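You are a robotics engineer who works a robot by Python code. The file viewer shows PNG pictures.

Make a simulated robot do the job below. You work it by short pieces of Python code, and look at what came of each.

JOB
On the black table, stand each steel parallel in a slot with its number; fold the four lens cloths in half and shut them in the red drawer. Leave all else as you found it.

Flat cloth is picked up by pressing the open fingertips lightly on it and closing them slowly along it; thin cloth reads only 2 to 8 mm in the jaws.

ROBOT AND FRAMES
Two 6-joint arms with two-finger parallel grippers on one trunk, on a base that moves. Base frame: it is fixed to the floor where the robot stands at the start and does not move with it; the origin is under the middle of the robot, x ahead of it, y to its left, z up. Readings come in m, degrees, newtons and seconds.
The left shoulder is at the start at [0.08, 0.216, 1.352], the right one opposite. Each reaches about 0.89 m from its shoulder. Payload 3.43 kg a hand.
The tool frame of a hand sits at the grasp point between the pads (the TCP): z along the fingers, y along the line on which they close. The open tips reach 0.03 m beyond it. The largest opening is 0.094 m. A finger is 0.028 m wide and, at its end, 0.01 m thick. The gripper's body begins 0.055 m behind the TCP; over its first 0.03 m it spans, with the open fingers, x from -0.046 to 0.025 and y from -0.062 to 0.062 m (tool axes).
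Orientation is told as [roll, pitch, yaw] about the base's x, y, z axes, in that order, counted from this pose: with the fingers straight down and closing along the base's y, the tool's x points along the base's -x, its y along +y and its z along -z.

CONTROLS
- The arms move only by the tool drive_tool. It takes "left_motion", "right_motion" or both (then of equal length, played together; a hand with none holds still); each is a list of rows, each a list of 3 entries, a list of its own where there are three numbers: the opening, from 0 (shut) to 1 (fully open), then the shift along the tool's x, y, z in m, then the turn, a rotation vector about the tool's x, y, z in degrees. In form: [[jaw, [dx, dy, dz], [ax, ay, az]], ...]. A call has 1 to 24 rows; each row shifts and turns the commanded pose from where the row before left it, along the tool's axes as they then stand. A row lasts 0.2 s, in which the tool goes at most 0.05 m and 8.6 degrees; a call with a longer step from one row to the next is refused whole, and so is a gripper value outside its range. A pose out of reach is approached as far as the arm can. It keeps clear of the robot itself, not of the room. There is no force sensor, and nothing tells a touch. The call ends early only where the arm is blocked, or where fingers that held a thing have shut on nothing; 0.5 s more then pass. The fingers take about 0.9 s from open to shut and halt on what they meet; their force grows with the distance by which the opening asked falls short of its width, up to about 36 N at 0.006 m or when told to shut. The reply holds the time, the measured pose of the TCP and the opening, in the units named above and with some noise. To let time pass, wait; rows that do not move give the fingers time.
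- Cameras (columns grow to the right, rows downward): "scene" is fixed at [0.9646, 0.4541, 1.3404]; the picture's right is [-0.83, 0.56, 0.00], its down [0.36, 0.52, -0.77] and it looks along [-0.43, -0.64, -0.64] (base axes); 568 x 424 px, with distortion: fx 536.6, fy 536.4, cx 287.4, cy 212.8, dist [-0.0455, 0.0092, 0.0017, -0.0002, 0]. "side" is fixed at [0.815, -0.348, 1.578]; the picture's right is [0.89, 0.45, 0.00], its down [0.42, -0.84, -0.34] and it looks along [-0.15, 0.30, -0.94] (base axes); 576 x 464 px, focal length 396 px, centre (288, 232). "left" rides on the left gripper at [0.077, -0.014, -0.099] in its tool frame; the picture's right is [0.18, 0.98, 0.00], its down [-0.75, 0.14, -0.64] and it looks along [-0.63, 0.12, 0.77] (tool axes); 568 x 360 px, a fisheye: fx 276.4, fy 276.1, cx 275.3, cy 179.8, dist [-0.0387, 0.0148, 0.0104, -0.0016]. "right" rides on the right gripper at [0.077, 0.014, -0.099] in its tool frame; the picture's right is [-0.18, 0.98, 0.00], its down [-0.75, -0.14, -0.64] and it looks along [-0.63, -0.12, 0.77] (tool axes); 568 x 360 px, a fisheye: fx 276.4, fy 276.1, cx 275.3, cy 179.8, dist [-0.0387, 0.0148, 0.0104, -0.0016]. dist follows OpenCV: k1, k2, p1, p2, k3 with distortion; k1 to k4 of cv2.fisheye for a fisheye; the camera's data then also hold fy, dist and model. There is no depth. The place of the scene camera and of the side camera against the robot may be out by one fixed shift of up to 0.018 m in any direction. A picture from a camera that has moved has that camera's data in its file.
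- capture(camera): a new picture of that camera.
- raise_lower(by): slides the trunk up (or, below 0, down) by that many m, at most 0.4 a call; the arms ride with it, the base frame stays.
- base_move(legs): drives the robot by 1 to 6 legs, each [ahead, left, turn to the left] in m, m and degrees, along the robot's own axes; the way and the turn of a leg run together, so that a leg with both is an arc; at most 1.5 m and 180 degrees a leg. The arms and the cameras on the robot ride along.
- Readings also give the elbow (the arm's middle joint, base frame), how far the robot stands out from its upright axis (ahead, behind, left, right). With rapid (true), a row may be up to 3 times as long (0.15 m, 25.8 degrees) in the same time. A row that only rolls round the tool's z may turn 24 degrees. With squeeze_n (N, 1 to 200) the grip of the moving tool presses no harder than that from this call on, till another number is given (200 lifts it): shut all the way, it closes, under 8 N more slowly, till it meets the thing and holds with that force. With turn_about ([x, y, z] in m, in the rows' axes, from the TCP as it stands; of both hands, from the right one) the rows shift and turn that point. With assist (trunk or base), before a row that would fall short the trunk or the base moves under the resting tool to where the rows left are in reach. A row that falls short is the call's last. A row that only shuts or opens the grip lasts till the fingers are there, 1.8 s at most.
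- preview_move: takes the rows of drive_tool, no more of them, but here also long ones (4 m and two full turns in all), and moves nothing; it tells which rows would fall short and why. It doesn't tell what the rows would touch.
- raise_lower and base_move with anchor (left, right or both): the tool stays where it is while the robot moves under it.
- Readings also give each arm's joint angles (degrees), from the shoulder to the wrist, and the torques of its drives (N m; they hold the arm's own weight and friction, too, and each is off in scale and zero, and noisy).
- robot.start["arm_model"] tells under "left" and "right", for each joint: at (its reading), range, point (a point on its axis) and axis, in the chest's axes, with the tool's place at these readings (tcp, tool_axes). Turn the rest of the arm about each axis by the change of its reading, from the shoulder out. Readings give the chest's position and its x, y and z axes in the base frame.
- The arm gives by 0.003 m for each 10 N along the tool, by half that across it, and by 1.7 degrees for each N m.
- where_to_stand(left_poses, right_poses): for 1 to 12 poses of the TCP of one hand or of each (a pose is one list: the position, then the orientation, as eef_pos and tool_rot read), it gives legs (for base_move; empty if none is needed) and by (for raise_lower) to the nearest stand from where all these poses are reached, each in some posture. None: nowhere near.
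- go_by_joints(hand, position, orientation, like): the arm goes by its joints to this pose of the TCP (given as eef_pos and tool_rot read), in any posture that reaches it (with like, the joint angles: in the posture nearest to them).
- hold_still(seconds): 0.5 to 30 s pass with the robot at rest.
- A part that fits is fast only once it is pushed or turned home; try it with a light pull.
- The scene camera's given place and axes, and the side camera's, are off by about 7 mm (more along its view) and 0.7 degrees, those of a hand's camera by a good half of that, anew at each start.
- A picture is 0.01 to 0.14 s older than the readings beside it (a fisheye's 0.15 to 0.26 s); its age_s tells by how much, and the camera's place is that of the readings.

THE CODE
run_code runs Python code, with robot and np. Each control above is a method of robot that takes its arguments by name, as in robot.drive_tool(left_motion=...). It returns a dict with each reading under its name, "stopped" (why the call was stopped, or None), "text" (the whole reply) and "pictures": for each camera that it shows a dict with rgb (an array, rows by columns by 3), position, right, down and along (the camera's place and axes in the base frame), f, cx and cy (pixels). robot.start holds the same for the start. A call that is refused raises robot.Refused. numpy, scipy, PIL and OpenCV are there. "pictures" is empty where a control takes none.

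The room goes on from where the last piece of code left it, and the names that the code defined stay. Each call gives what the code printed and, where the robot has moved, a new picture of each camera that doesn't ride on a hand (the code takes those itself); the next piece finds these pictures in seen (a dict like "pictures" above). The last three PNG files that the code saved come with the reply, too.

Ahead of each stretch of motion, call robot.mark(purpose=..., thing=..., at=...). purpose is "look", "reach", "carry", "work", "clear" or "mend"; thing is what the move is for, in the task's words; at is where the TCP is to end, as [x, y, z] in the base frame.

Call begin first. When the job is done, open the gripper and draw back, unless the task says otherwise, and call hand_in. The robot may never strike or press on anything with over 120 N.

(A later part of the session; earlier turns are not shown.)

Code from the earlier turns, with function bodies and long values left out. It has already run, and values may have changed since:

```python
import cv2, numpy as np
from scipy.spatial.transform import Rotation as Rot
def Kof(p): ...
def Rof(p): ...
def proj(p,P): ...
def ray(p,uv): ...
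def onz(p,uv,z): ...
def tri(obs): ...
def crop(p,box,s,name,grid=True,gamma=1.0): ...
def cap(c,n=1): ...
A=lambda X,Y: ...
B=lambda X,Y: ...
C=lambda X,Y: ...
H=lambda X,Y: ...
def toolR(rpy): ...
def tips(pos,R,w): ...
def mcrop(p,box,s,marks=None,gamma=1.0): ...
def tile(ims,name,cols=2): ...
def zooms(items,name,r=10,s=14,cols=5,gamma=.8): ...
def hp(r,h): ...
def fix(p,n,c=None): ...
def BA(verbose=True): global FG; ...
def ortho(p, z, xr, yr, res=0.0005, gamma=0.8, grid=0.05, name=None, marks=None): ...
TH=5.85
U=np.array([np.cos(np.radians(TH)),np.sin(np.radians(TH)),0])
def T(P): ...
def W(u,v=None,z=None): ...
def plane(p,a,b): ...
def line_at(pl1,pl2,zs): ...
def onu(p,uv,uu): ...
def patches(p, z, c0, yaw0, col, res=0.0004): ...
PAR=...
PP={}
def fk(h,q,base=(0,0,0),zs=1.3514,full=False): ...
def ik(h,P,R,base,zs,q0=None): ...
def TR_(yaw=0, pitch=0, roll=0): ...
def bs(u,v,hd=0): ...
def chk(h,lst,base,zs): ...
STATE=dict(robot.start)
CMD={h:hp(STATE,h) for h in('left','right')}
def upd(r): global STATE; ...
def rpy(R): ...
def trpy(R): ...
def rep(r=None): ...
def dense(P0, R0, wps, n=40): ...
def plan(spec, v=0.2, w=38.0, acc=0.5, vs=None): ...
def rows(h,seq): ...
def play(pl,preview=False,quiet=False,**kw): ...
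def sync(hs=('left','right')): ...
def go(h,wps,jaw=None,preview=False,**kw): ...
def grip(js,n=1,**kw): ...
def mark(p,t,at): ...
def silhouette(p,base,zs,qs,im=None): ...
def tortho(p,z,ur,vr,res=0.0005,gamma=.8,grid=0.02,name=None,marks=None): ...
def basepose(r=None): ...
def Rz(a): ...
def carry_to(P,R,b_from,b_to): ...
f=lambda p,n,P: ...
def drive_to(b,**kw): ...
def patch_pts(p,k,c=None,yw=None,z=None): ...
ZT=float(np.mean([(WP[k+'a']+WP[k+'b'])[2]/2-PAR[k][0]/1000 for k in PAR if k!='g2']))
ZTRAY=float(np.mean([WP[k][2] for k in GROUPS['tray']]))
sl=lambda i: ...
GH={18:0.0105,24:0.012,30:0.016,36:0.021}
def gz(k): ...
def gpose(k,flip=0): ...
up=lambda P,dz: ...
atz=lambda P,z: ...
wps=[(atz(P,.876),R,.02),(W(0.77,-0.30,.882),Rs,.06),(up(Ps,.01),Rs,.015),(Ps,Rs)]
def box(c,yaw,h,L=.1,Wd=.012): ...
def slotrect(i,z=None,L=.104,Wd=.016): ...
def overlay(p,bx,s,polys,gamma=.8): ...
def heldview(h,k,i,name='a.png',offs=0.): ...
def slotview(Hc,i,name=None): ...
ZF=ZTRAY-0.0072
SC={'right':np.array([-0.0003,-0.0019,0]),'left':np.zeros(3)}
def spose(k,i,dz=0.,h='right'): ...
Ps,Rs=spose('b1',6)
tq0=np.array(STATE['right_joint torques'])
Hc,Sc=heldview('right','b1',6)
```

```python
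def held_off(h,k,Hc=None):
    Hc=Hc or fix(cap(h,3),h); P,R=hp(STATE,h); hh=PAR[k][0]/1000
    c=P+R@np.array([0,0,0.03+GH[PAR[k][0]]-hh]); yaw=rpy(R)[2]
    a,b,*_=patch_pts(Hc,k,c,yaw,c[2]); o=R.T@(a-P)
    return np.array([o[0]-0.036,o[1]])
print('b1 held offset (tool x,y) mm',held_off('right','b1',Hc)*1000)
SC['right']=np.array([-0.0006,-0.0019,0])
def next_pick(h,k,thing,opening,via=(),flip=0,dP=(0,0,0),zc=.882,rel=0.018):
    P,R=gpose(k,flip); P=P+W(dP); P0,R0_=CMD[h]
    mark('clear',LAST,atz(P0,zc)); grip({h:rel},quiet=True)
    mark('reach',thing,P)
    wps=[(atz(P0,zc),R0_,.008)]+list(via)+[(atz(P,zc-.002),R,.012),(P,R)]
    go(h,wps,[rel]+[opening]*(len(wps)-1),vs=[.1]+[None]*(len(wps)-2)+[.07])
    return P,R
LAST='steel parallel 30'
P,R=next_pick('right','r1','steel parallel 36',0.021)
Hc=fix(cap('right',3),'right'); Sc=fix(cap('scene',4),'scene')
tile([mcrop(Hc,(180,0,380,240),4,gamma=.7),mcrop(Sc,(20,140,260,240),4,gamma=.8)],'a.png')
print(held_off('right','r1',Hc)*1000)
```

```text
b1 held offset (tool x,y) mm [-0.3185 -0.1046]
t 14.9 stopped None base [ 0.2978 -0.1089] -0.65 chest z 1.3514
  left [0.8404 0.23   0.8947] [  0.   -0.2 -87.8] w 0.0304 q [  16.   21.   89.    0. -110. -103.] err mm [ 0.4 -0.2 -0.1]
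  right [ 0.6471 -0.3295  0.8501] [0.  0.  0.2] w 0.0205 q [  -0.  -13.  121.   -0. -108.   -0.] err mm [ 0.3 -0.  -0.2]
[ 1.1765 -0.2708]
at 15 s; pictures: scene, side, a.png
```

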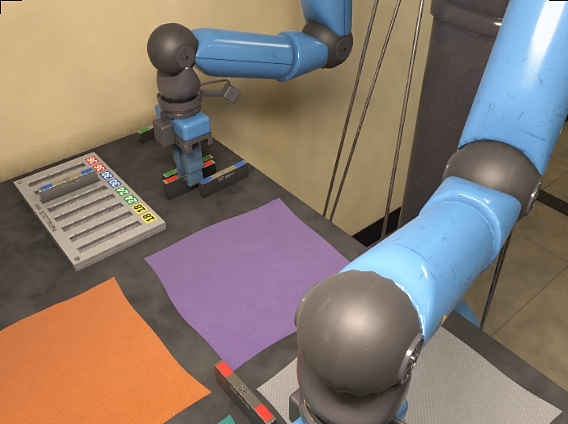

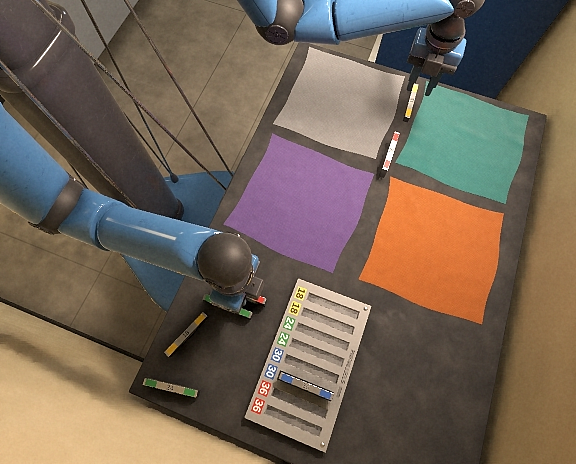

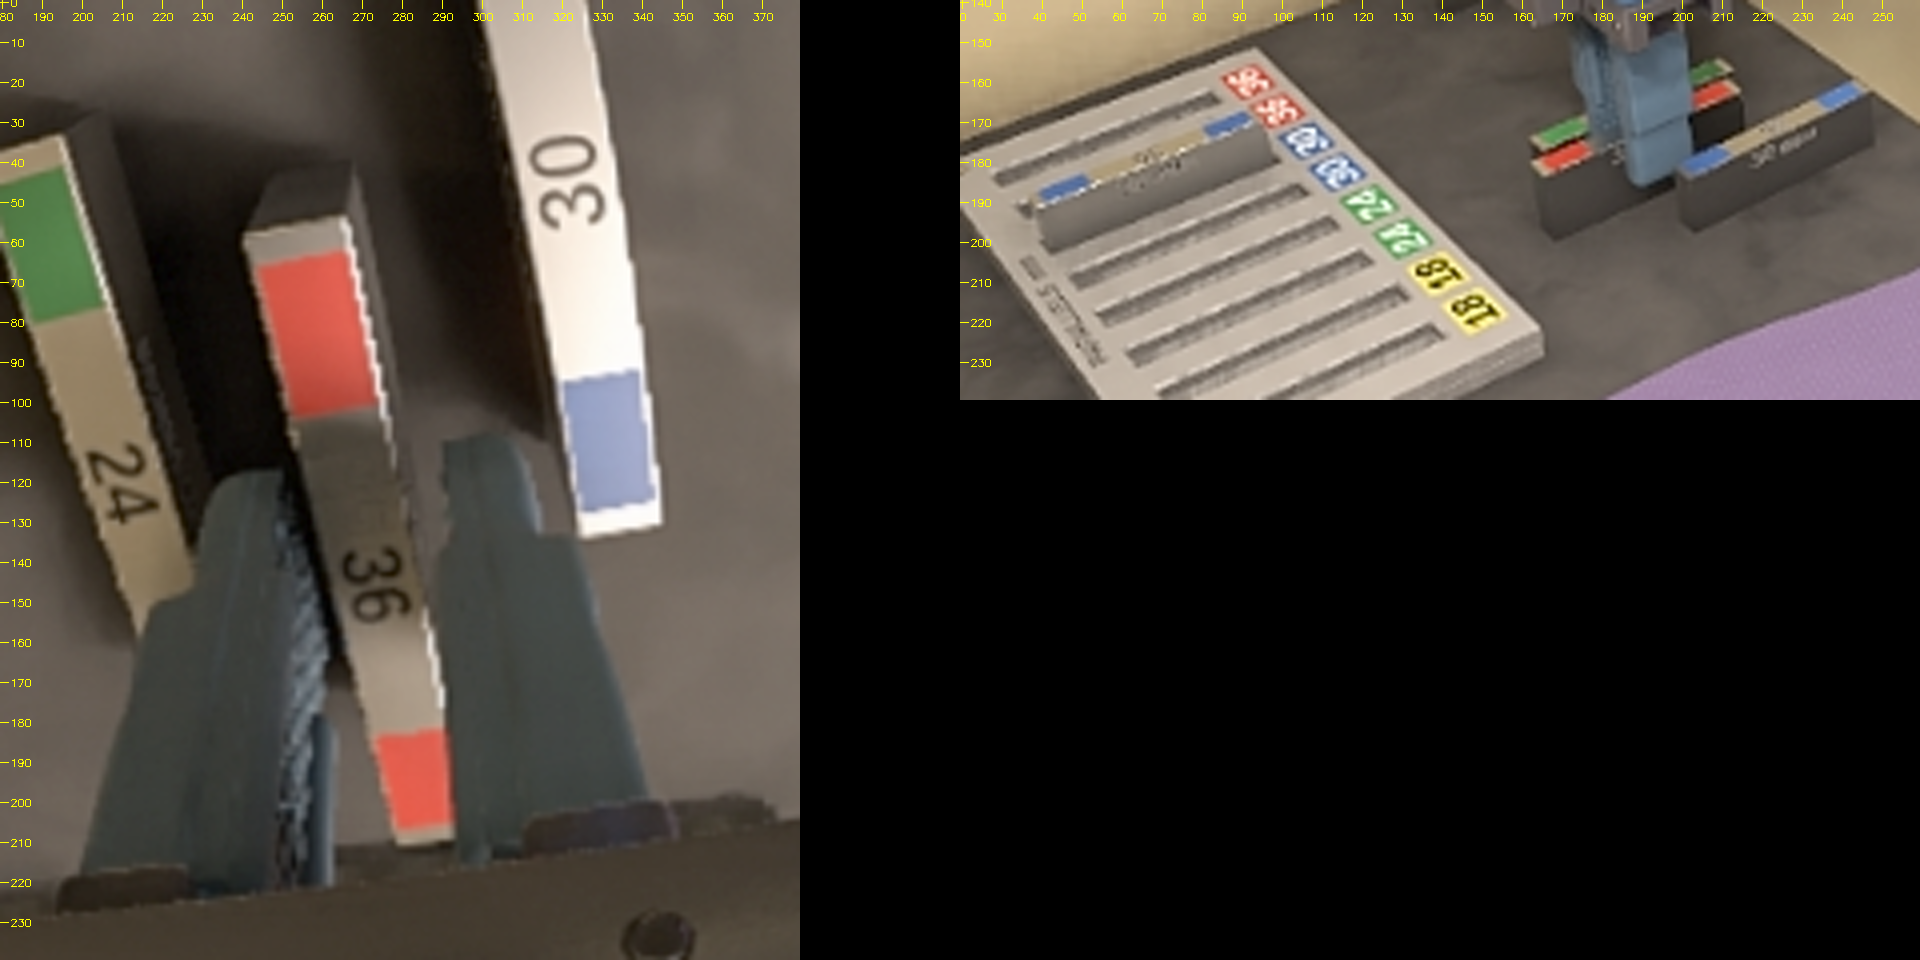

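```python
def place(h,k,i,thing,via,zl,off=None,R1=None,zh=.016):
    P0,R0_=CMD[h]
    off=held_off(h,k) if off is None else off; print('held offset mm',off*1000,'width',STATE[h+'_gripper_width'])
    assert abs(off[0])<.006 and 0.009<STATE[h+'_gripper_width']<0.014
    Ps,Rs=spose(k,i,0,h); Ps=Ps+U*(off[0]+0.0002)
    mark('carry',thing,Ps)
    wps=[(atz(P0,zl),R0_ if R1 is None else R1,.012)]+list(via)+[(up(Ps,zh+.008),Rs,.008),(up(Ps,zh-.004),Rs,.0),(Ps,Rs)]
    vs=[.12]+[None]*len(via)+[None,.05,.025]
    r=go(h,wps,0,vs=vs,preview=True); assert 'every row is in reach' in r['text']
    go(h,wps,0,vs=vs); print(STATE[h+'_joint torques'])
    return heldview(h,k,i,offs=off[0])
grip({'right':0},quiet=True)
Hc,Sc=place('right','r1',8,'steel parallel 36',[(W(0.715,-0.485,0.886),TR_(0),.05)],0.882)
```

```text
held offset mm [-0.3288 -0.195 ] width 0.0116
13 rows: every row is in reach
t 18.8 stopped None base [ 0.2978 -0.1089] -0.65 chest z 1.3514
  left [0.8406 0.2299 0.8946] [ -0.1  -0.2 -87.8] w 0.0304 q [  16.   21.   89.    0. -110. -103.] err mm [ 0.6 -0.4 -0.2]
  right [ 0.82   -0.5047  0.8578] [-0.1  0.   0.2] w 0.0116 q [  21.   20.   84.   -0. -104.  -22.] err mm [ 0.8  0.1 -0.2]
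[-0.35, 21.83, -0.06, 7.58, -0.03, -0.05, 0.0]
at 19 s; pictures: scene, side, a.png
```

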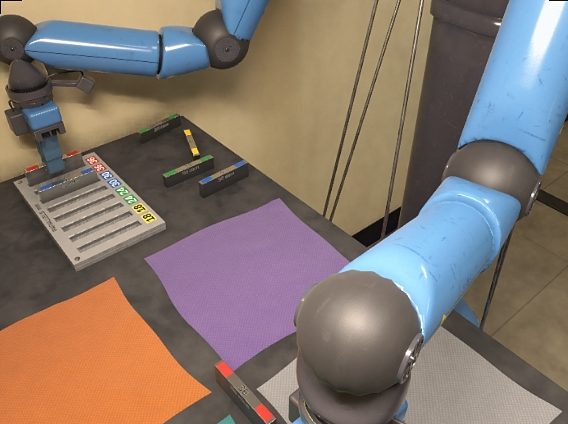

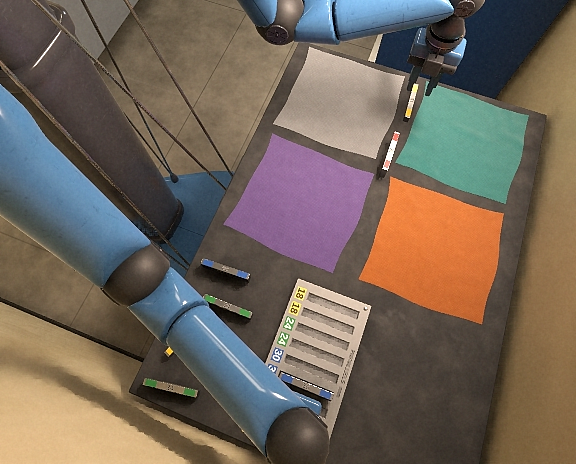

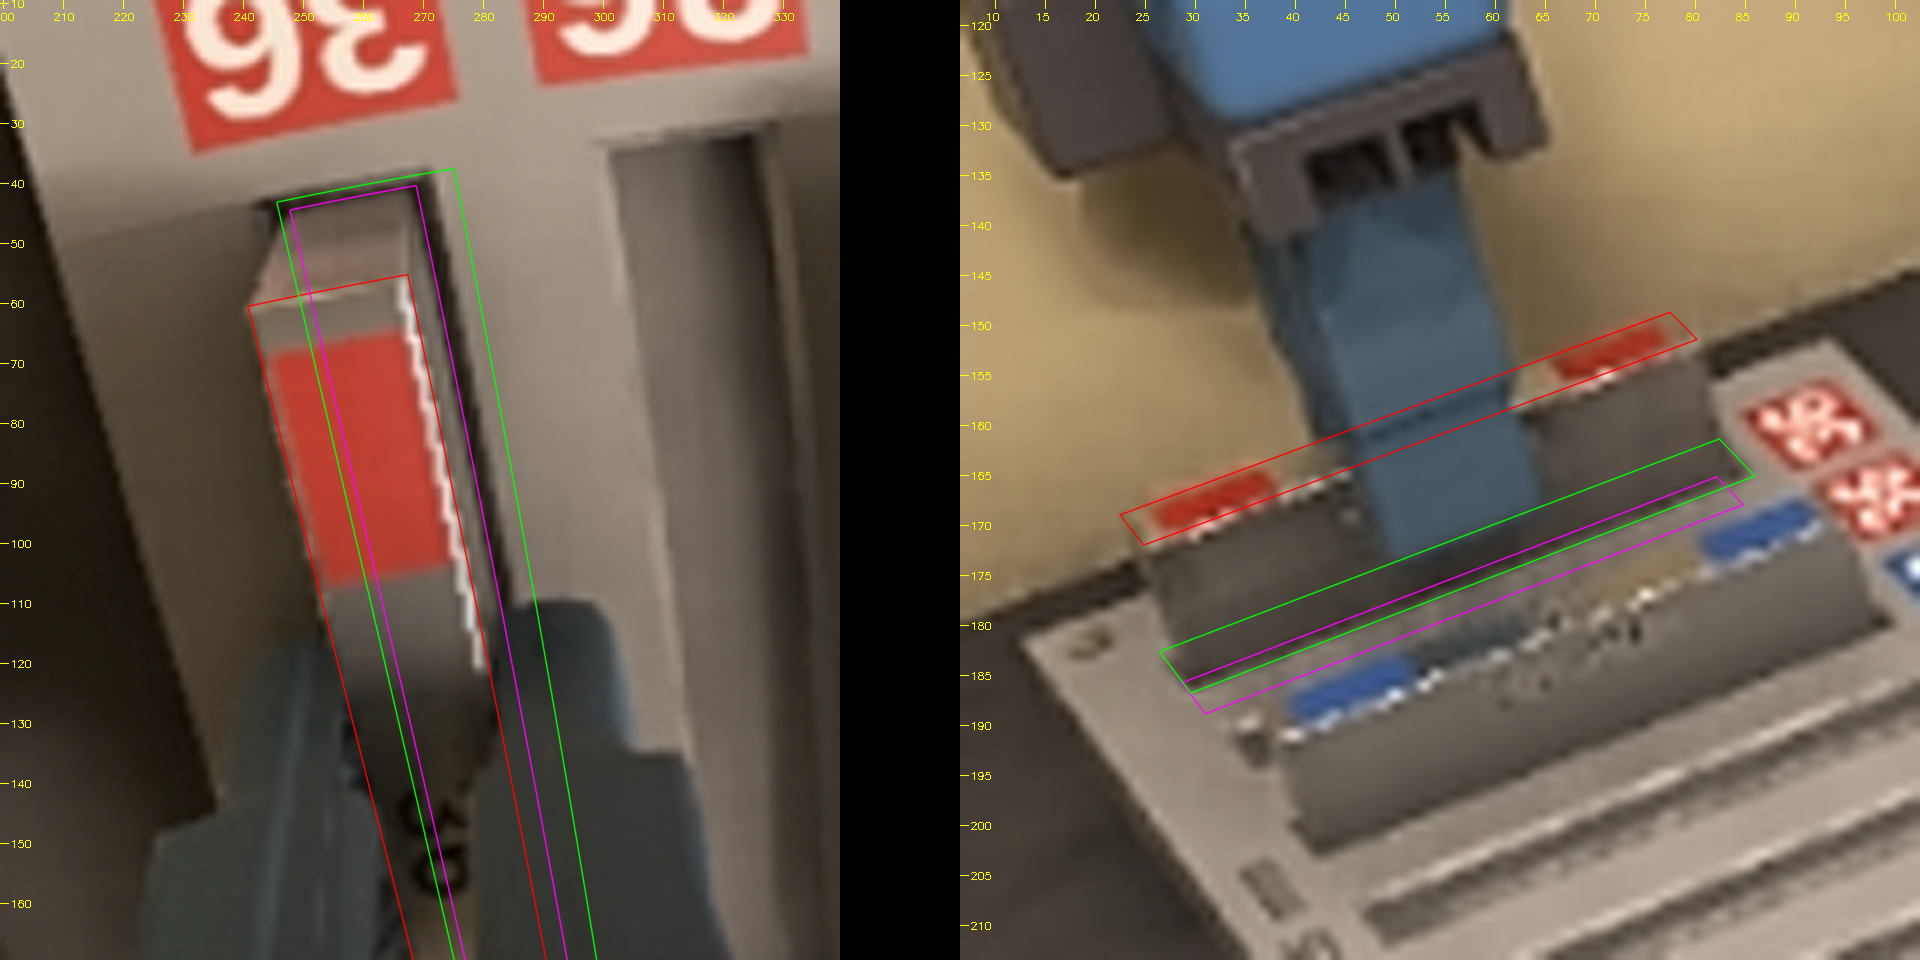

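```python
c,yw=PP['g2']; Rg2=Rz(yw-TH)@TR_(0,0,-10)
side_=Rz(yw)[:,1]
tipc=np.r_[c[:2],ZT+0.0129]+side_*0.002+W(0,-0.0012,0)
Pg=tipc-Rg2[:,2]*0.03
P0,R0_=CMD['right']
pre=Pg-Rg2[:,2]*0.03
wps=[(atz(P0,.885),R0_,.008),(W(0.66,-0.510,0.882),Rg2,.04),(pre,Rg2,.012),(Pg,Rg2)]
# clearance of the hand's body from the wall along the way
pl=plan({'right':(wps,[.018,.026,.026,.026])},vs=[.1,None,None,.06])
print(min(T(p+R@np.array([sx*.025,-.05,-.055]))[1] for p,R,j in pl['right'] for sx in(-1,1)),T(Pg),trpy(Rg2))
r=play(pl,preview=True); assert 'every row' in r['text']
mark('clear','steel parallel 36',atz(P0,.885)); grip({'right':.018},quiet=True)
mark('reach','steel parallel 24',Pg); play(pl)
Hc=fix(cap('right',3),'right'); Sc=fix(cap('scene',4),'scene')
tile([mcrop(Hc,(100,0,400,240),3,gamma=.7),mcrop(Sc,(100,40,230,160),7,gamma=.8)],'a.png')
```

```text
-0.5689750579206997 [ 0.5942 -0.5259  0.8417] [-10.       0.       8.8947]
11 rows: every row is in reach
t 22.4 stopped None base [ 0.2978 -0.1089] -0.65 chest z 1.3514
  left [0.8403 0.23   0.8946] [  0.   -0.2 -87.8] w 0.0304 q [  16.   21.   89.    0. -110. -103.] err mm [ 0.3 -0.2 -0.2]
  right [ 0.5948 -0.5261  0.8409] [-10.    0.1   8.9] w 0.0256 q [ 37. -14. 120.  -7. -99. -48.] err mm [ 0.6 -0.2 -0.8]
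at 22 s; pictures: scene, side, a.png
```

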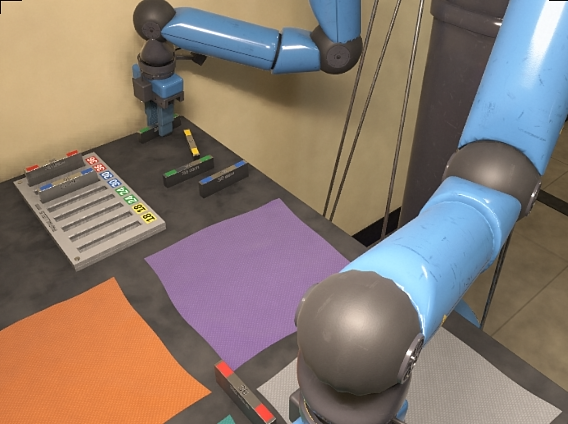

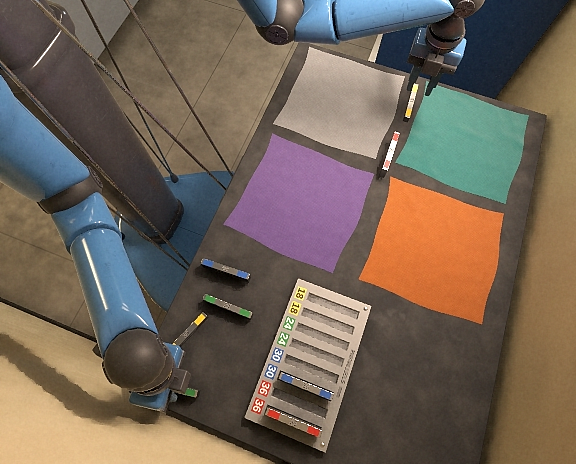

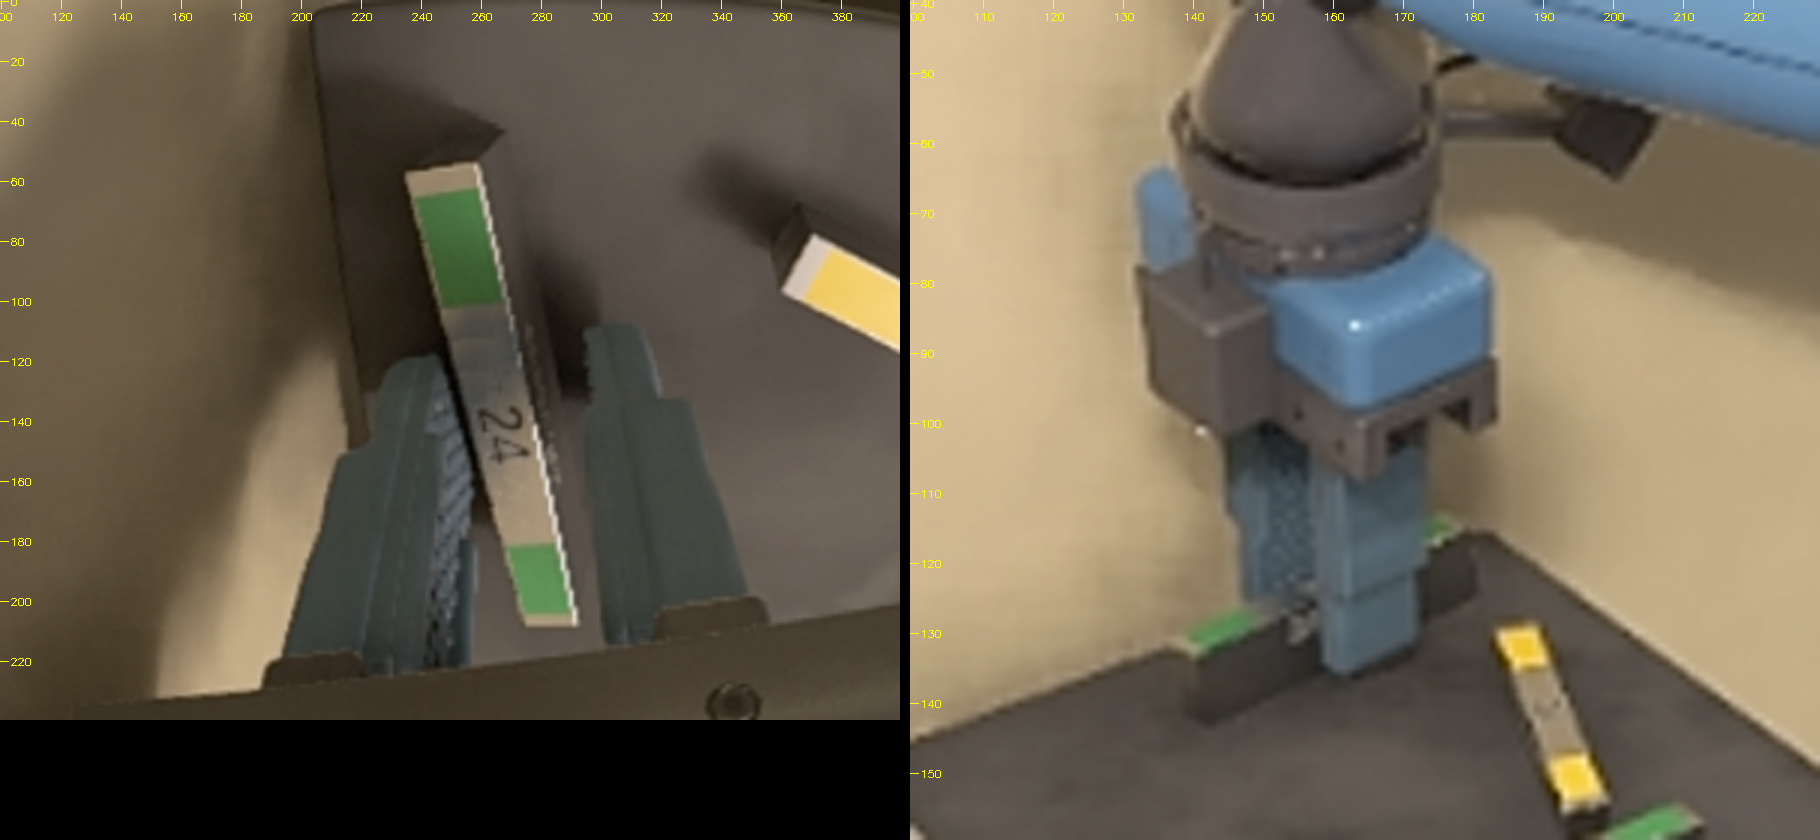

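```python
grip({'right':0},quiet=True)
Hc,Sc=place('right','g2',4,'steel parallel 24',[(W(0.71,-0.395,0.879),TR_(0),.05)],0.874)
```

```text
held offset mm [ 1.2594 -0.258 ] width 0.0115
13 rows: every row is in reach
t 26.0 stopped None base [ 0.2978 -0.1089] -0.65 chest z 1.3515
  left [0.8406 0.23   0.8945] [ -0.1  -0.2 -87.8] w 0.0304 q [  16.   21.   89.    0. -110. -103.] err mm [ 0.6 -0.3 -0.3]
  right [ 0.8214 -0.3811  0.8499] [ 0.  0. -0.] w 0.0115 q [   6.   15.   90.    0. -105.   -7.] err mm [0.6 0.3 0.9]
[-0.67, 17.64, -0.22, 6.54, -0.04, 0.07, 0.01]
at 26 s; pictures: scene, side, a.png
```

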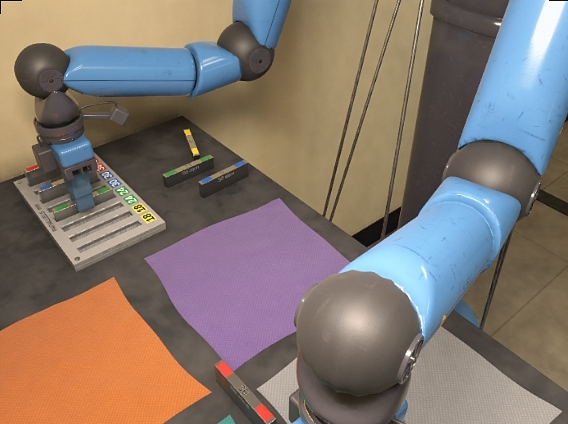

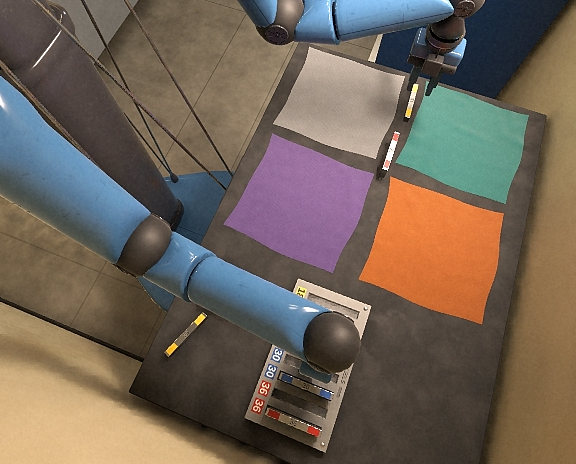

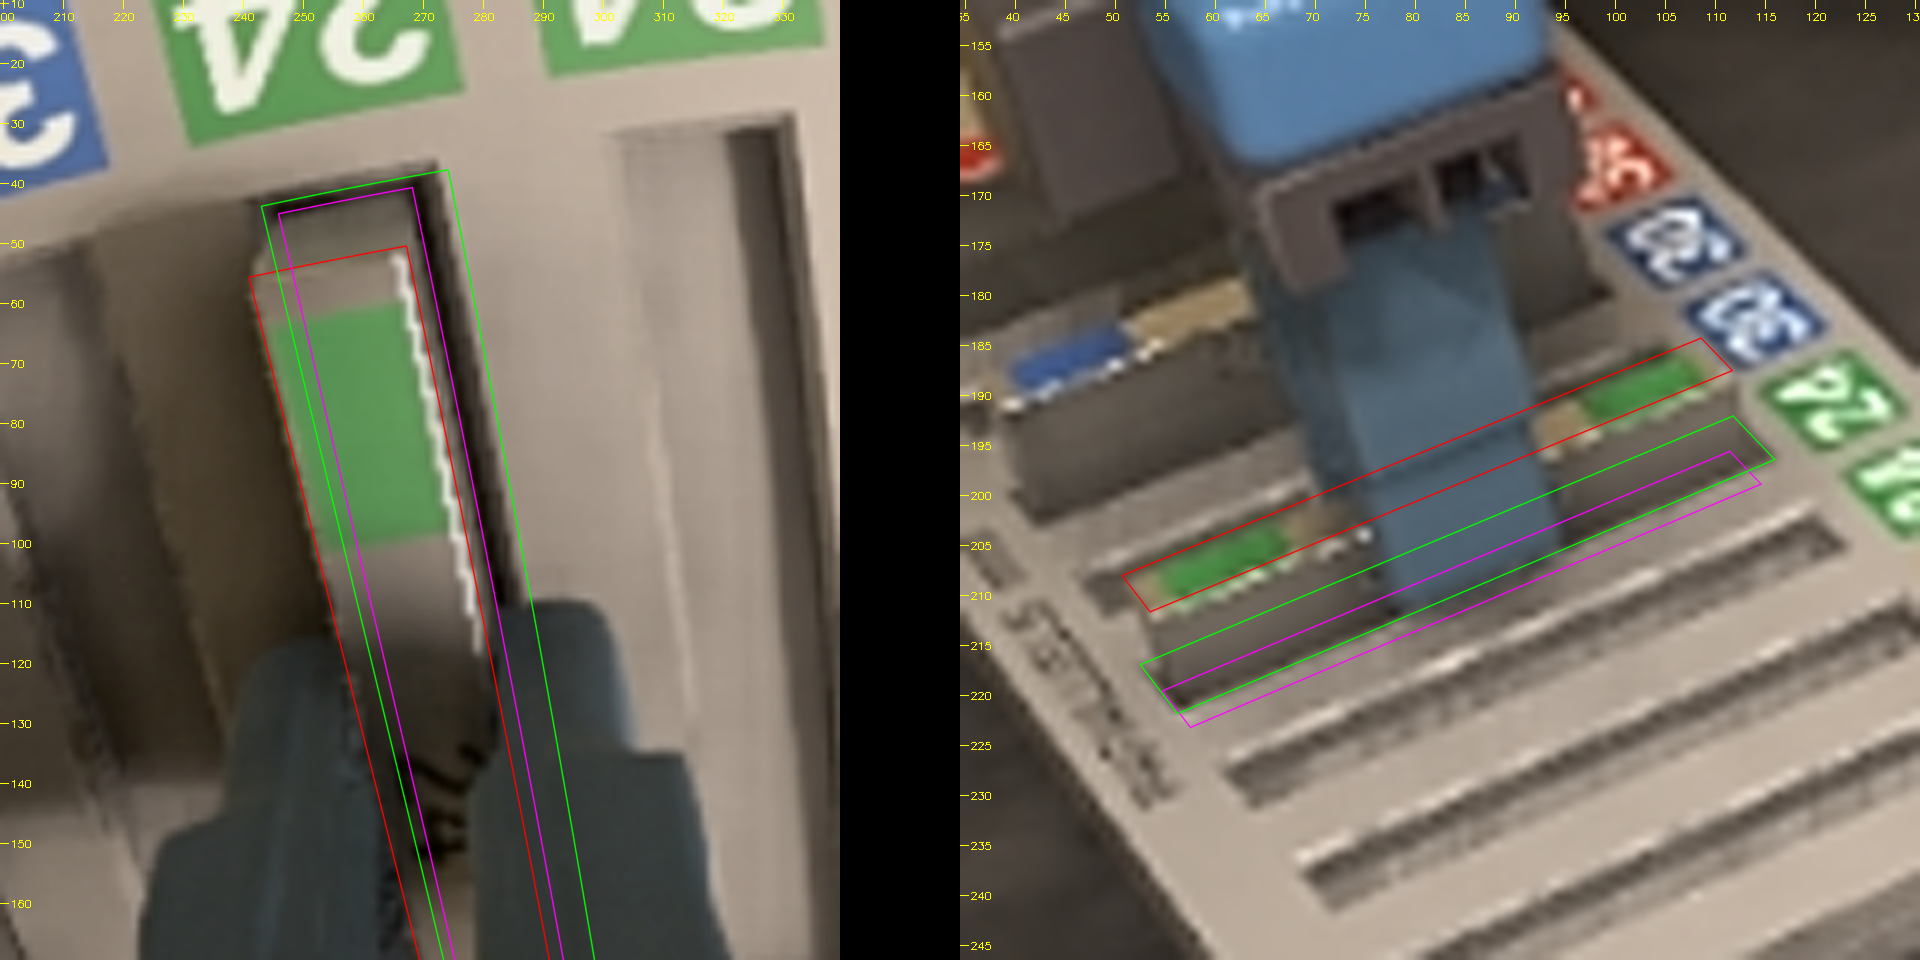

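```python
LAST='steel parallel 24'
next_pick('right','b2','steel parallel 30',0.026,zc=.876,dP=(-.0005,0,0))
grip({'right':0},quiet=True)
Hc,Sc=place('right','b2',5,'steel parallel 30',[(W(0.695,-0.408,0.883),TR_(0),.05)],0.879)
```

```text
t 29.4 stopped None base [ 0.2978 -0.1089] -0.65 chest z 1.3514
  left [0.8403 0.23   0.8947] [  0.   -0.2 -87.8] w 0.0304 q [  16.   21.   89.    0. -110. -103.] err mm [ 0.3 -0.2 -0.1]
  right [ 0.598  -0.298   0.8446] [0.3 0.  2.4] w 0.0265 q [  -8.  -21.  126.    0. -106.    5.] err mm [ 0.3 -0.3 -0.7]
held offset mm [-0.6275 -0.3424] width 0.0115
13 rows: every row is in reach
t 33.2 stopped None base [ 0.2978 -0.1089] -0.65 chest z 1.3514
  left [0.8405 0.2299 0.8946] [ -0.1  -0.2 -87.8] w 0.0304 q [  16.   21.   89.    0. -110. -103.] err mm [ 0.5 -0.3 -0.2]
  right [ 0.8199 -0.412   0.8524] [0.1 0.  0.2] w 0.0115 q [  10.   16.   89.    0. -105.  -11.] err mm [ 0.9  0.2 -0.6]
[-0.2, 19.54, -0.25, 7.31, 0.03, 0.02, 0.02]
at 33 s; pictures: scene, side, a.png
```

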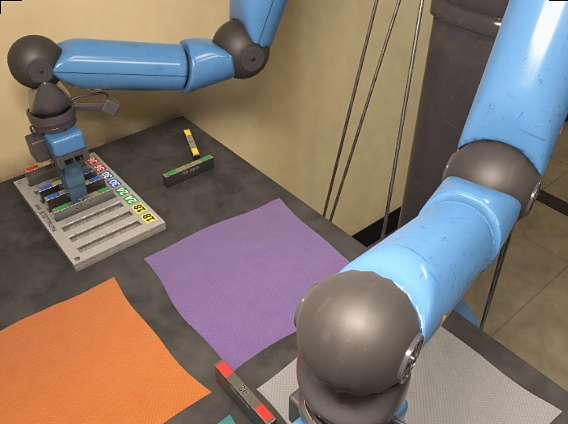

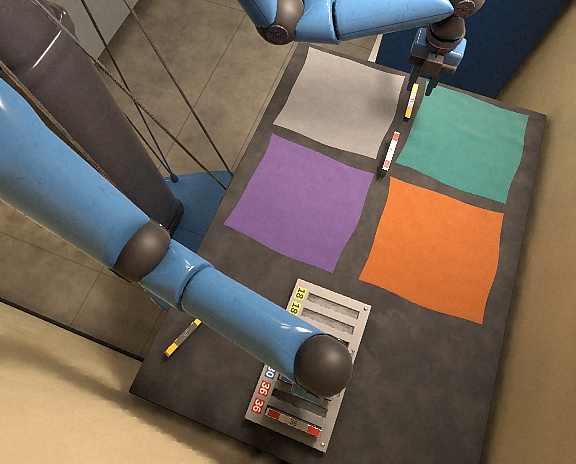

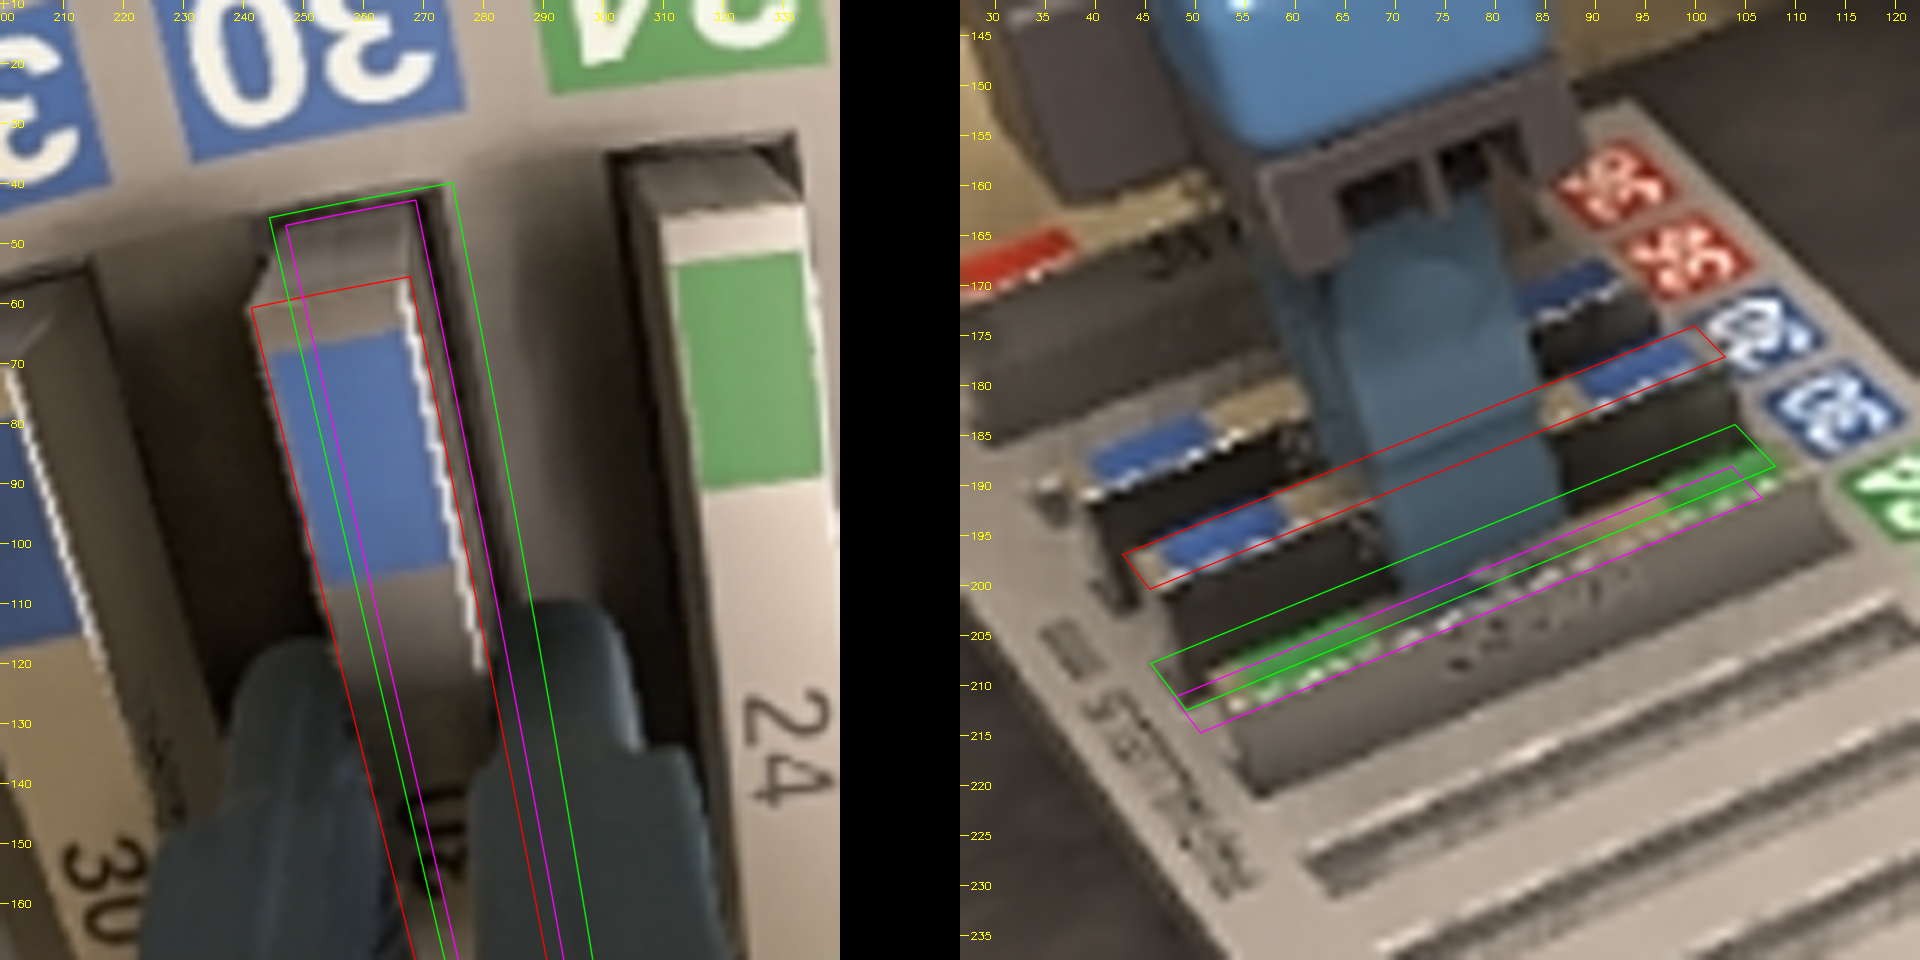

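```python
LAST='steel parallel 30'
next_pick('right','g1','steel parallel 24',0.024,zc=.878,dP=(-.0003,0,0))
grip({'right':0},quiet=True)
SC['right']=np.array([-0.0006,-0.0016,0])
Hc,Sc=place('right','g1',3,'steel parallel 24',[],0.868)
```

```text
t 36.3 stopped None base [ 0.2978 -0.1089] -0.65 chest z 1.3514
  left [0.8402 0.2301 0.8947] [  0.   -0.2 -87.8] w 0.0304 q [  16.   21.   89.    0. -110. -103.] err mm [ 0.2 -0.2 -0.1]
  right [ 0.6312 -0.3619  0.8402] [0.1 0.1 0.2] w 0.0235 q [   7.  -15.  122.    0. -106.   -8.] err mm [ 0.7  0.1 -1.1]
held offset mm [0.3367 0.079 ] width 0.0115
11 rows: every row is in reach
t 39.7 stopped None base [ 0.2978 -0.1089] -0.65 chest z 1.3514
  left [0.8403 0.23   0.8947] [  0.   -0.2 -87.8] w 0.0304 q [  16.   21.   89.    0. -110. -103.] err mm [ 0.3 -0.2 -0.1]
  right [ 0.8213 -0.3504  0.8492] [0.1 0.1 0.2] w 0.0115 q [   2.   15.   90.    0. -105.   -3.] err mm [ 1.3 -0.2  0.2]
[-0.54, 18.8, -0.16, 6.71, -0.06, -0.08, 0.02]
at 40 s; pictures: scene, side, a.png
```

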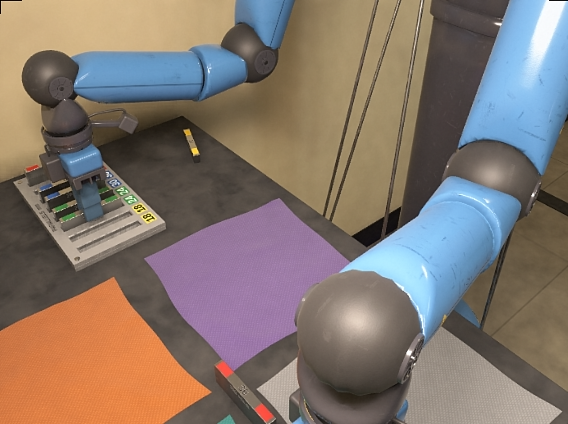

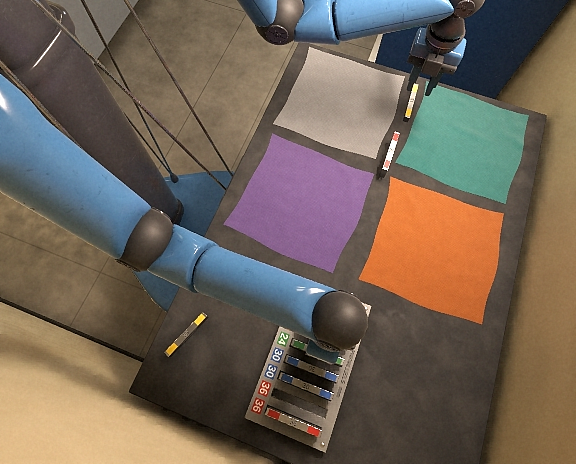

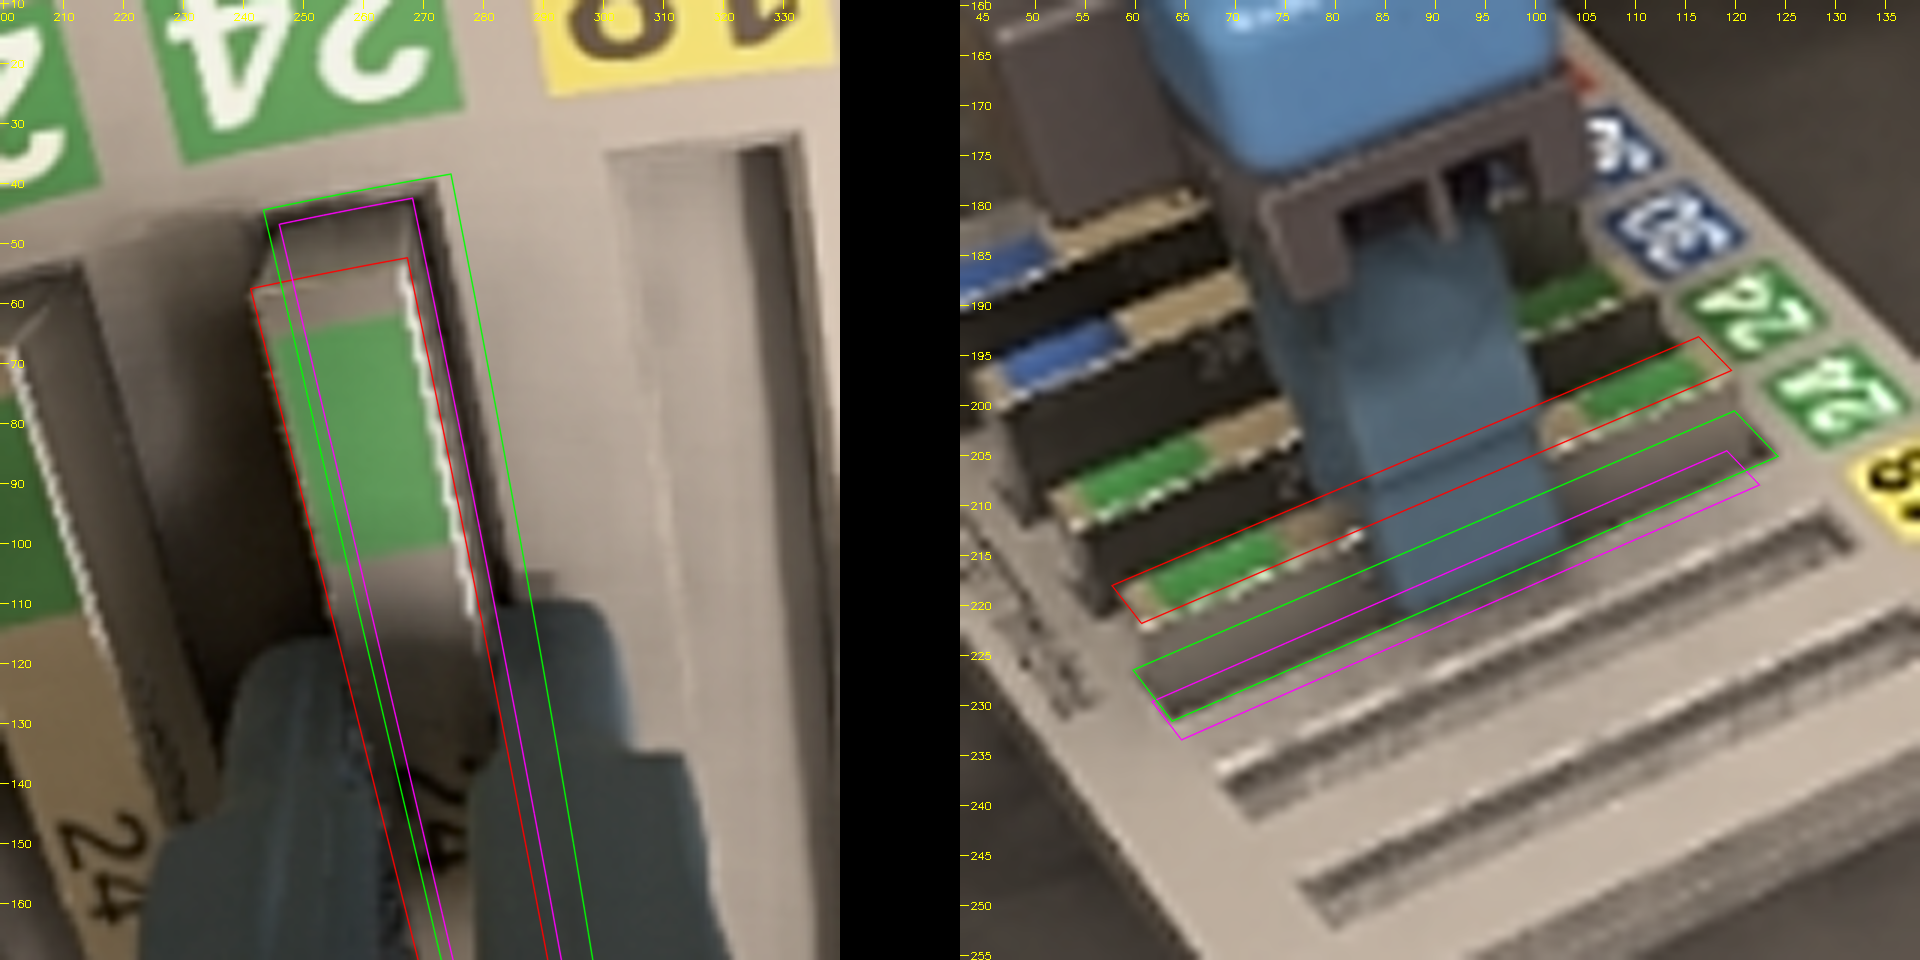

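```python
LAST='steel parallel 24'
P,R=gpose('y1'); P0,R0_=CMD['right']
r=go('right',[(atz(P0,.872),R0_,.008),(atz(P,.868),R,.012),(P,R)],.026,preview=True); assert 'every row' in r['text']
next_pick('right','y1','steel parallel 18',0.026,zc=.872,dP=(-.0005,-.0005,0))
grip({'right':0},quiet=True)
SC['right']=np.array([-0.0005,-0.0015,0])
Hc,Sc=place('right','y1',2,'steel parallel 18',[(W(0.71,-0.335,0.870),TR_(10),.05)],0.866)
```

```text
12 rows: right hand would fall short: row 12 (row 12: the arm would meet the robot's body; short by 0.01 m and 0.0 degrees; the last pose is in reach with the trunk moved by -0.05 m; with assist the robot looks for a place from which the rows are in reach)
Traceback (most recent call last):
  File "code33", line 4, in <module>
    r=go('right',[(atz(P0,.872),R0_,.008),(atz(P,.868),R,.012),(P,R)],.026,preview=True); assert 'every row' in r['text']
                                                                                                 ^^^^^^^^^^^^^^^^^^^^^^^^
AssertionError
at 40 s; pictures: scene, side
```

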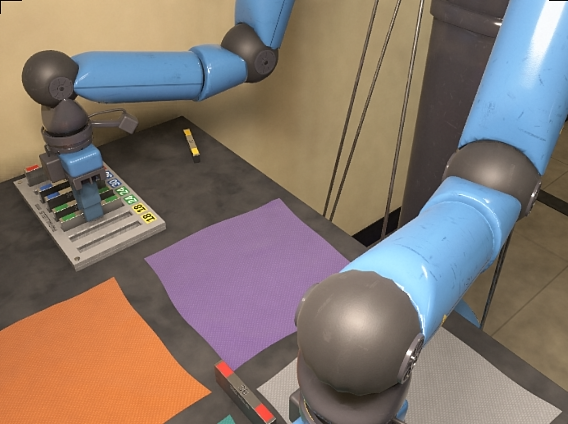

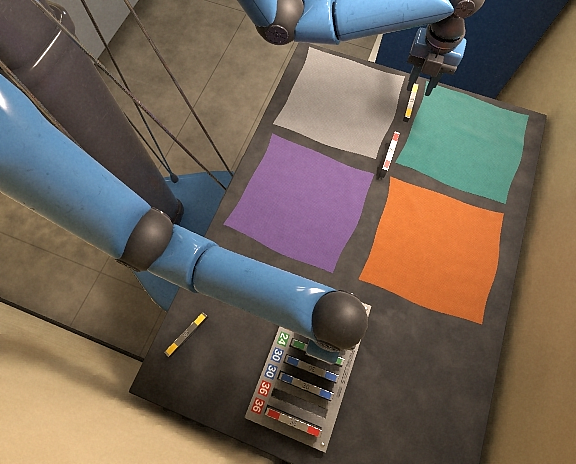

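```python
import io,contextlib
def lean(P,R,a):
    Rl=R@Rot.from_euler('y',a,degrees=True).as_matrix(); tip=P+R[:,2]*.03
    return tip-Rl[:,2]*.03,Rl
for a in(-8,-5,-3,3,5,8):
    Pl,Rl=lean(P,R,a); print(a,T(Rl[:,2]),end=' ')
    go('right',[(atz(P0,.872),R0_,.008),(atz(Pl,.868),Rl,.012),(Pl,Rl)],.026,preview=True)
```

```text
-8 [ 0.0489  0.1303 -0.9903] 12 rows: right hand would fall short: row 11, 12 (row 11: the arm would meet the robot's body; short by 0.018 m and 3.0 degrees; no clear posture reaches the last pose from here; it does with the base 0.0 m ahead and 0.1 to the left; it does with the tool turned by [-15.0, 4.0, 0.0] degrees about the base axes; with assist the robot looks for a place from which the rows are in reach)
-5 [ 0.0306  0.0816 -0.9962] 12 rows: right hand would fall short: row 11, 12 (row 11: the arm would meet the robot's body; short by 0.013 m and 2.0 degrees; no clear posture reaches the last pose from here; it does with the base 0.0 m ahead and 0.1 to the left; it does with the tool turned by [-15.0, 4.0, 0.0] degrees about the base axes; with assist the robot looks for a place from which the rows are in reach)
-3 [ 0.0184  0.049  -0.9986] 12 rows: right hand would fall short: row 11, 12 (row 11: the arm would meet the robot's body; short by 0.009 m and 2.0 degrees; the last pose is in reach with the trunk moved by -0.05 m; with assist the robot looks for a place from which the rows are in reach)
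3 [-0.0184 -0.049  -0.9986] 12 rows: every row is in reach
5 [-0.0306 -0.0816 -0.9962] 12 rows: every row is in reach
8 [-0.0489 -0.1303 -0.9903] 12 rows: every row is in reach
at 40 s; pictures: scene, side
```

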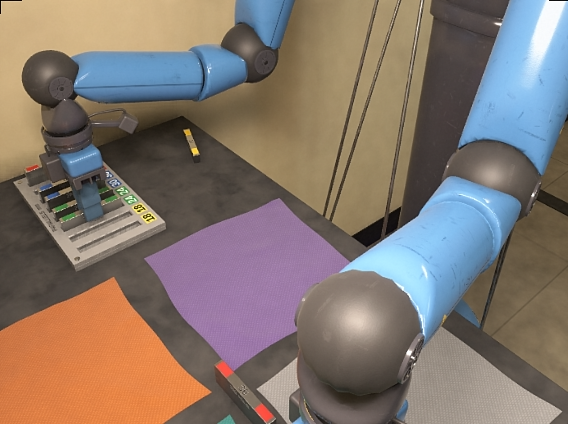

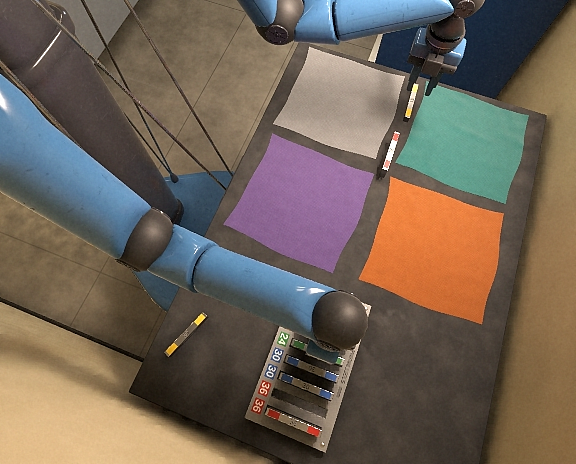

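```python
LEAN={'left':0.,'right':0.}
def vp(h): return lean(*hp(STATE,h),-LEAN[h])
def held_off(h,k,Hc=None):
    Hc=Hc or fix(cap(h,3),h); P,R=vp(h); hh=PAR[k][0]/1000
    c=P+R@np.array([0,0,0.03+GH[PAR[k][0]]-hh]); yaw=rpy(R)[2]
    a,b,*_=patch_pts(Hc,k,c,yaw,c[2]); o=R.T@(a-P)
    return np.array([o[0]-0.036,o[1]])
def heldview(h,k,i,name='a.png',offs=0.):
    P,R=vp(h); hh=PAR[k][0]/1000
    c=P+R@np.array([offs,0,0.03+GH[PAR[k][0]]-hh]); yaw=rpy(R)[2]
    t,b=box(c,yaw,hh); Hc=fix(cap(h,3),h); Sc=fix(cap('scene',4),'scene')
    polys=[(t,(255,0,0)),(b,(255,0,255)),(slotrect(i),(0,255,0))]
    u,v=proj(Sc,W(*sl(i),.825))[0].astype(int); x0=max(0,u-48)
    tile([overlay(Hc,(200,10,340,170),5,polys),overlay(Sc,(x0,v-50,x0+96,v+46),8,polys,1.)],name)
    return Hc,Sc
def place(h,k,i,thing,via,zl,off=None,R1=None,zh=.016,dry=False):
    P0,R0_=CMD[h]
    off=held_off(h,k) if off is None else off; print('held offset mm',off*1000,'width',STATE[h+'_gripper_width'])
    assert abs(off[0])<.006 and 0.009<STATE[h+'_gripper_width']<0.014
    Ps,Rs=spose(k,i,0,h); Ps=Ps+U*(off[0]+0.0002); Ps,Rs=lean(Ps,Rs,LEAN[h])
    wps=[(atz(P0,zl),R0_ if R1 is None else R1,.012)]+list(via)+[(up(Ps,zh+.008),Rs,.008),(up(Ps,zh-.004),Rs,.0),(Ps,Rs)]
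    vs=[.12]+[None]*len(via)+[None,.05,.025]
    r=go(h,wps,0,vs=vs,preview=True); assert 'every row is in reach' in r['text']
    if dry: return
    mark('carry',thing,Ps)
    go(h,wps,0,vs=vs); print(STATE[h+'_joint torques'])
    return heldview(h,k,i,offs=off[0])
LEAN['right']=4.
Pl,Rl=lean(P+W(-.0005,-.0005,0.0003),R,4)
mark('clear','steel parallel 24',atz(P0,.872)); grip({'right':.018},quiet=True)
mark('reach','steel parallel 18',Pl)
go('right',[(atz(P0,.872),R0_,.008),(atz(Pl,.868),Rl,.012),(Pl,Rl)],[.018,.026,.026],vs=[.1,None,.07])
grip({'right':0},quiet=True)
SC['right']=np.array([-0.0005,-0.0015,0])
Hc,Sc=place('right','y1',2,'steel parallel 18',[(W(0.71,-0.335,0.868),lean(P,TR_(10),2)[1],.05)],0.864)
```

```text
t 43.7 stopped None base [ 0.2978 -0.1089] -0.65 chest z 1.3514
  left [0.8404 0.23   0.8946] [  0.   -0.2 -87.8] w 0.0304 q [  16.   21.   89.    0. -110. -103.] err mm [ 0.4 -0.2 -0.2]
  right [ 0.5796 -0.4364  0.8396] [-0.   4.1 69.4] w 0.0265 q [  24.  -20.  125.   -4. -105.  -95.] err mm [ 0.8 -0.3 -0.4]
held offset mm [ 0.8817 -0.6051] width 0.0114
17 rows: every row is in reach
t 48.1 stopped None base [ 0.2978 -0.1089] -0.65 chest z 1.3514
  left [0.8404 0.2301 0.8945] [ -0.1  -0.2 -87.8] w 0.0304 q [  16.   21.   89.    0. -110. -103.] err mm [ 0.4 -0.1 -0.3]
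  right [ 0.8232 -0.3197  0.8473] [0.  4.  0.2] w 0.0114 q [  -2.   17.   86.    0. -107.    1.] err mm [ 0.5 -0.4 -0.1]
[-0.26, 20.0, 0.04, 7.1, -0.13, -0.09, 0.04]
at 48 s; pictures: scene, side, a.png
```

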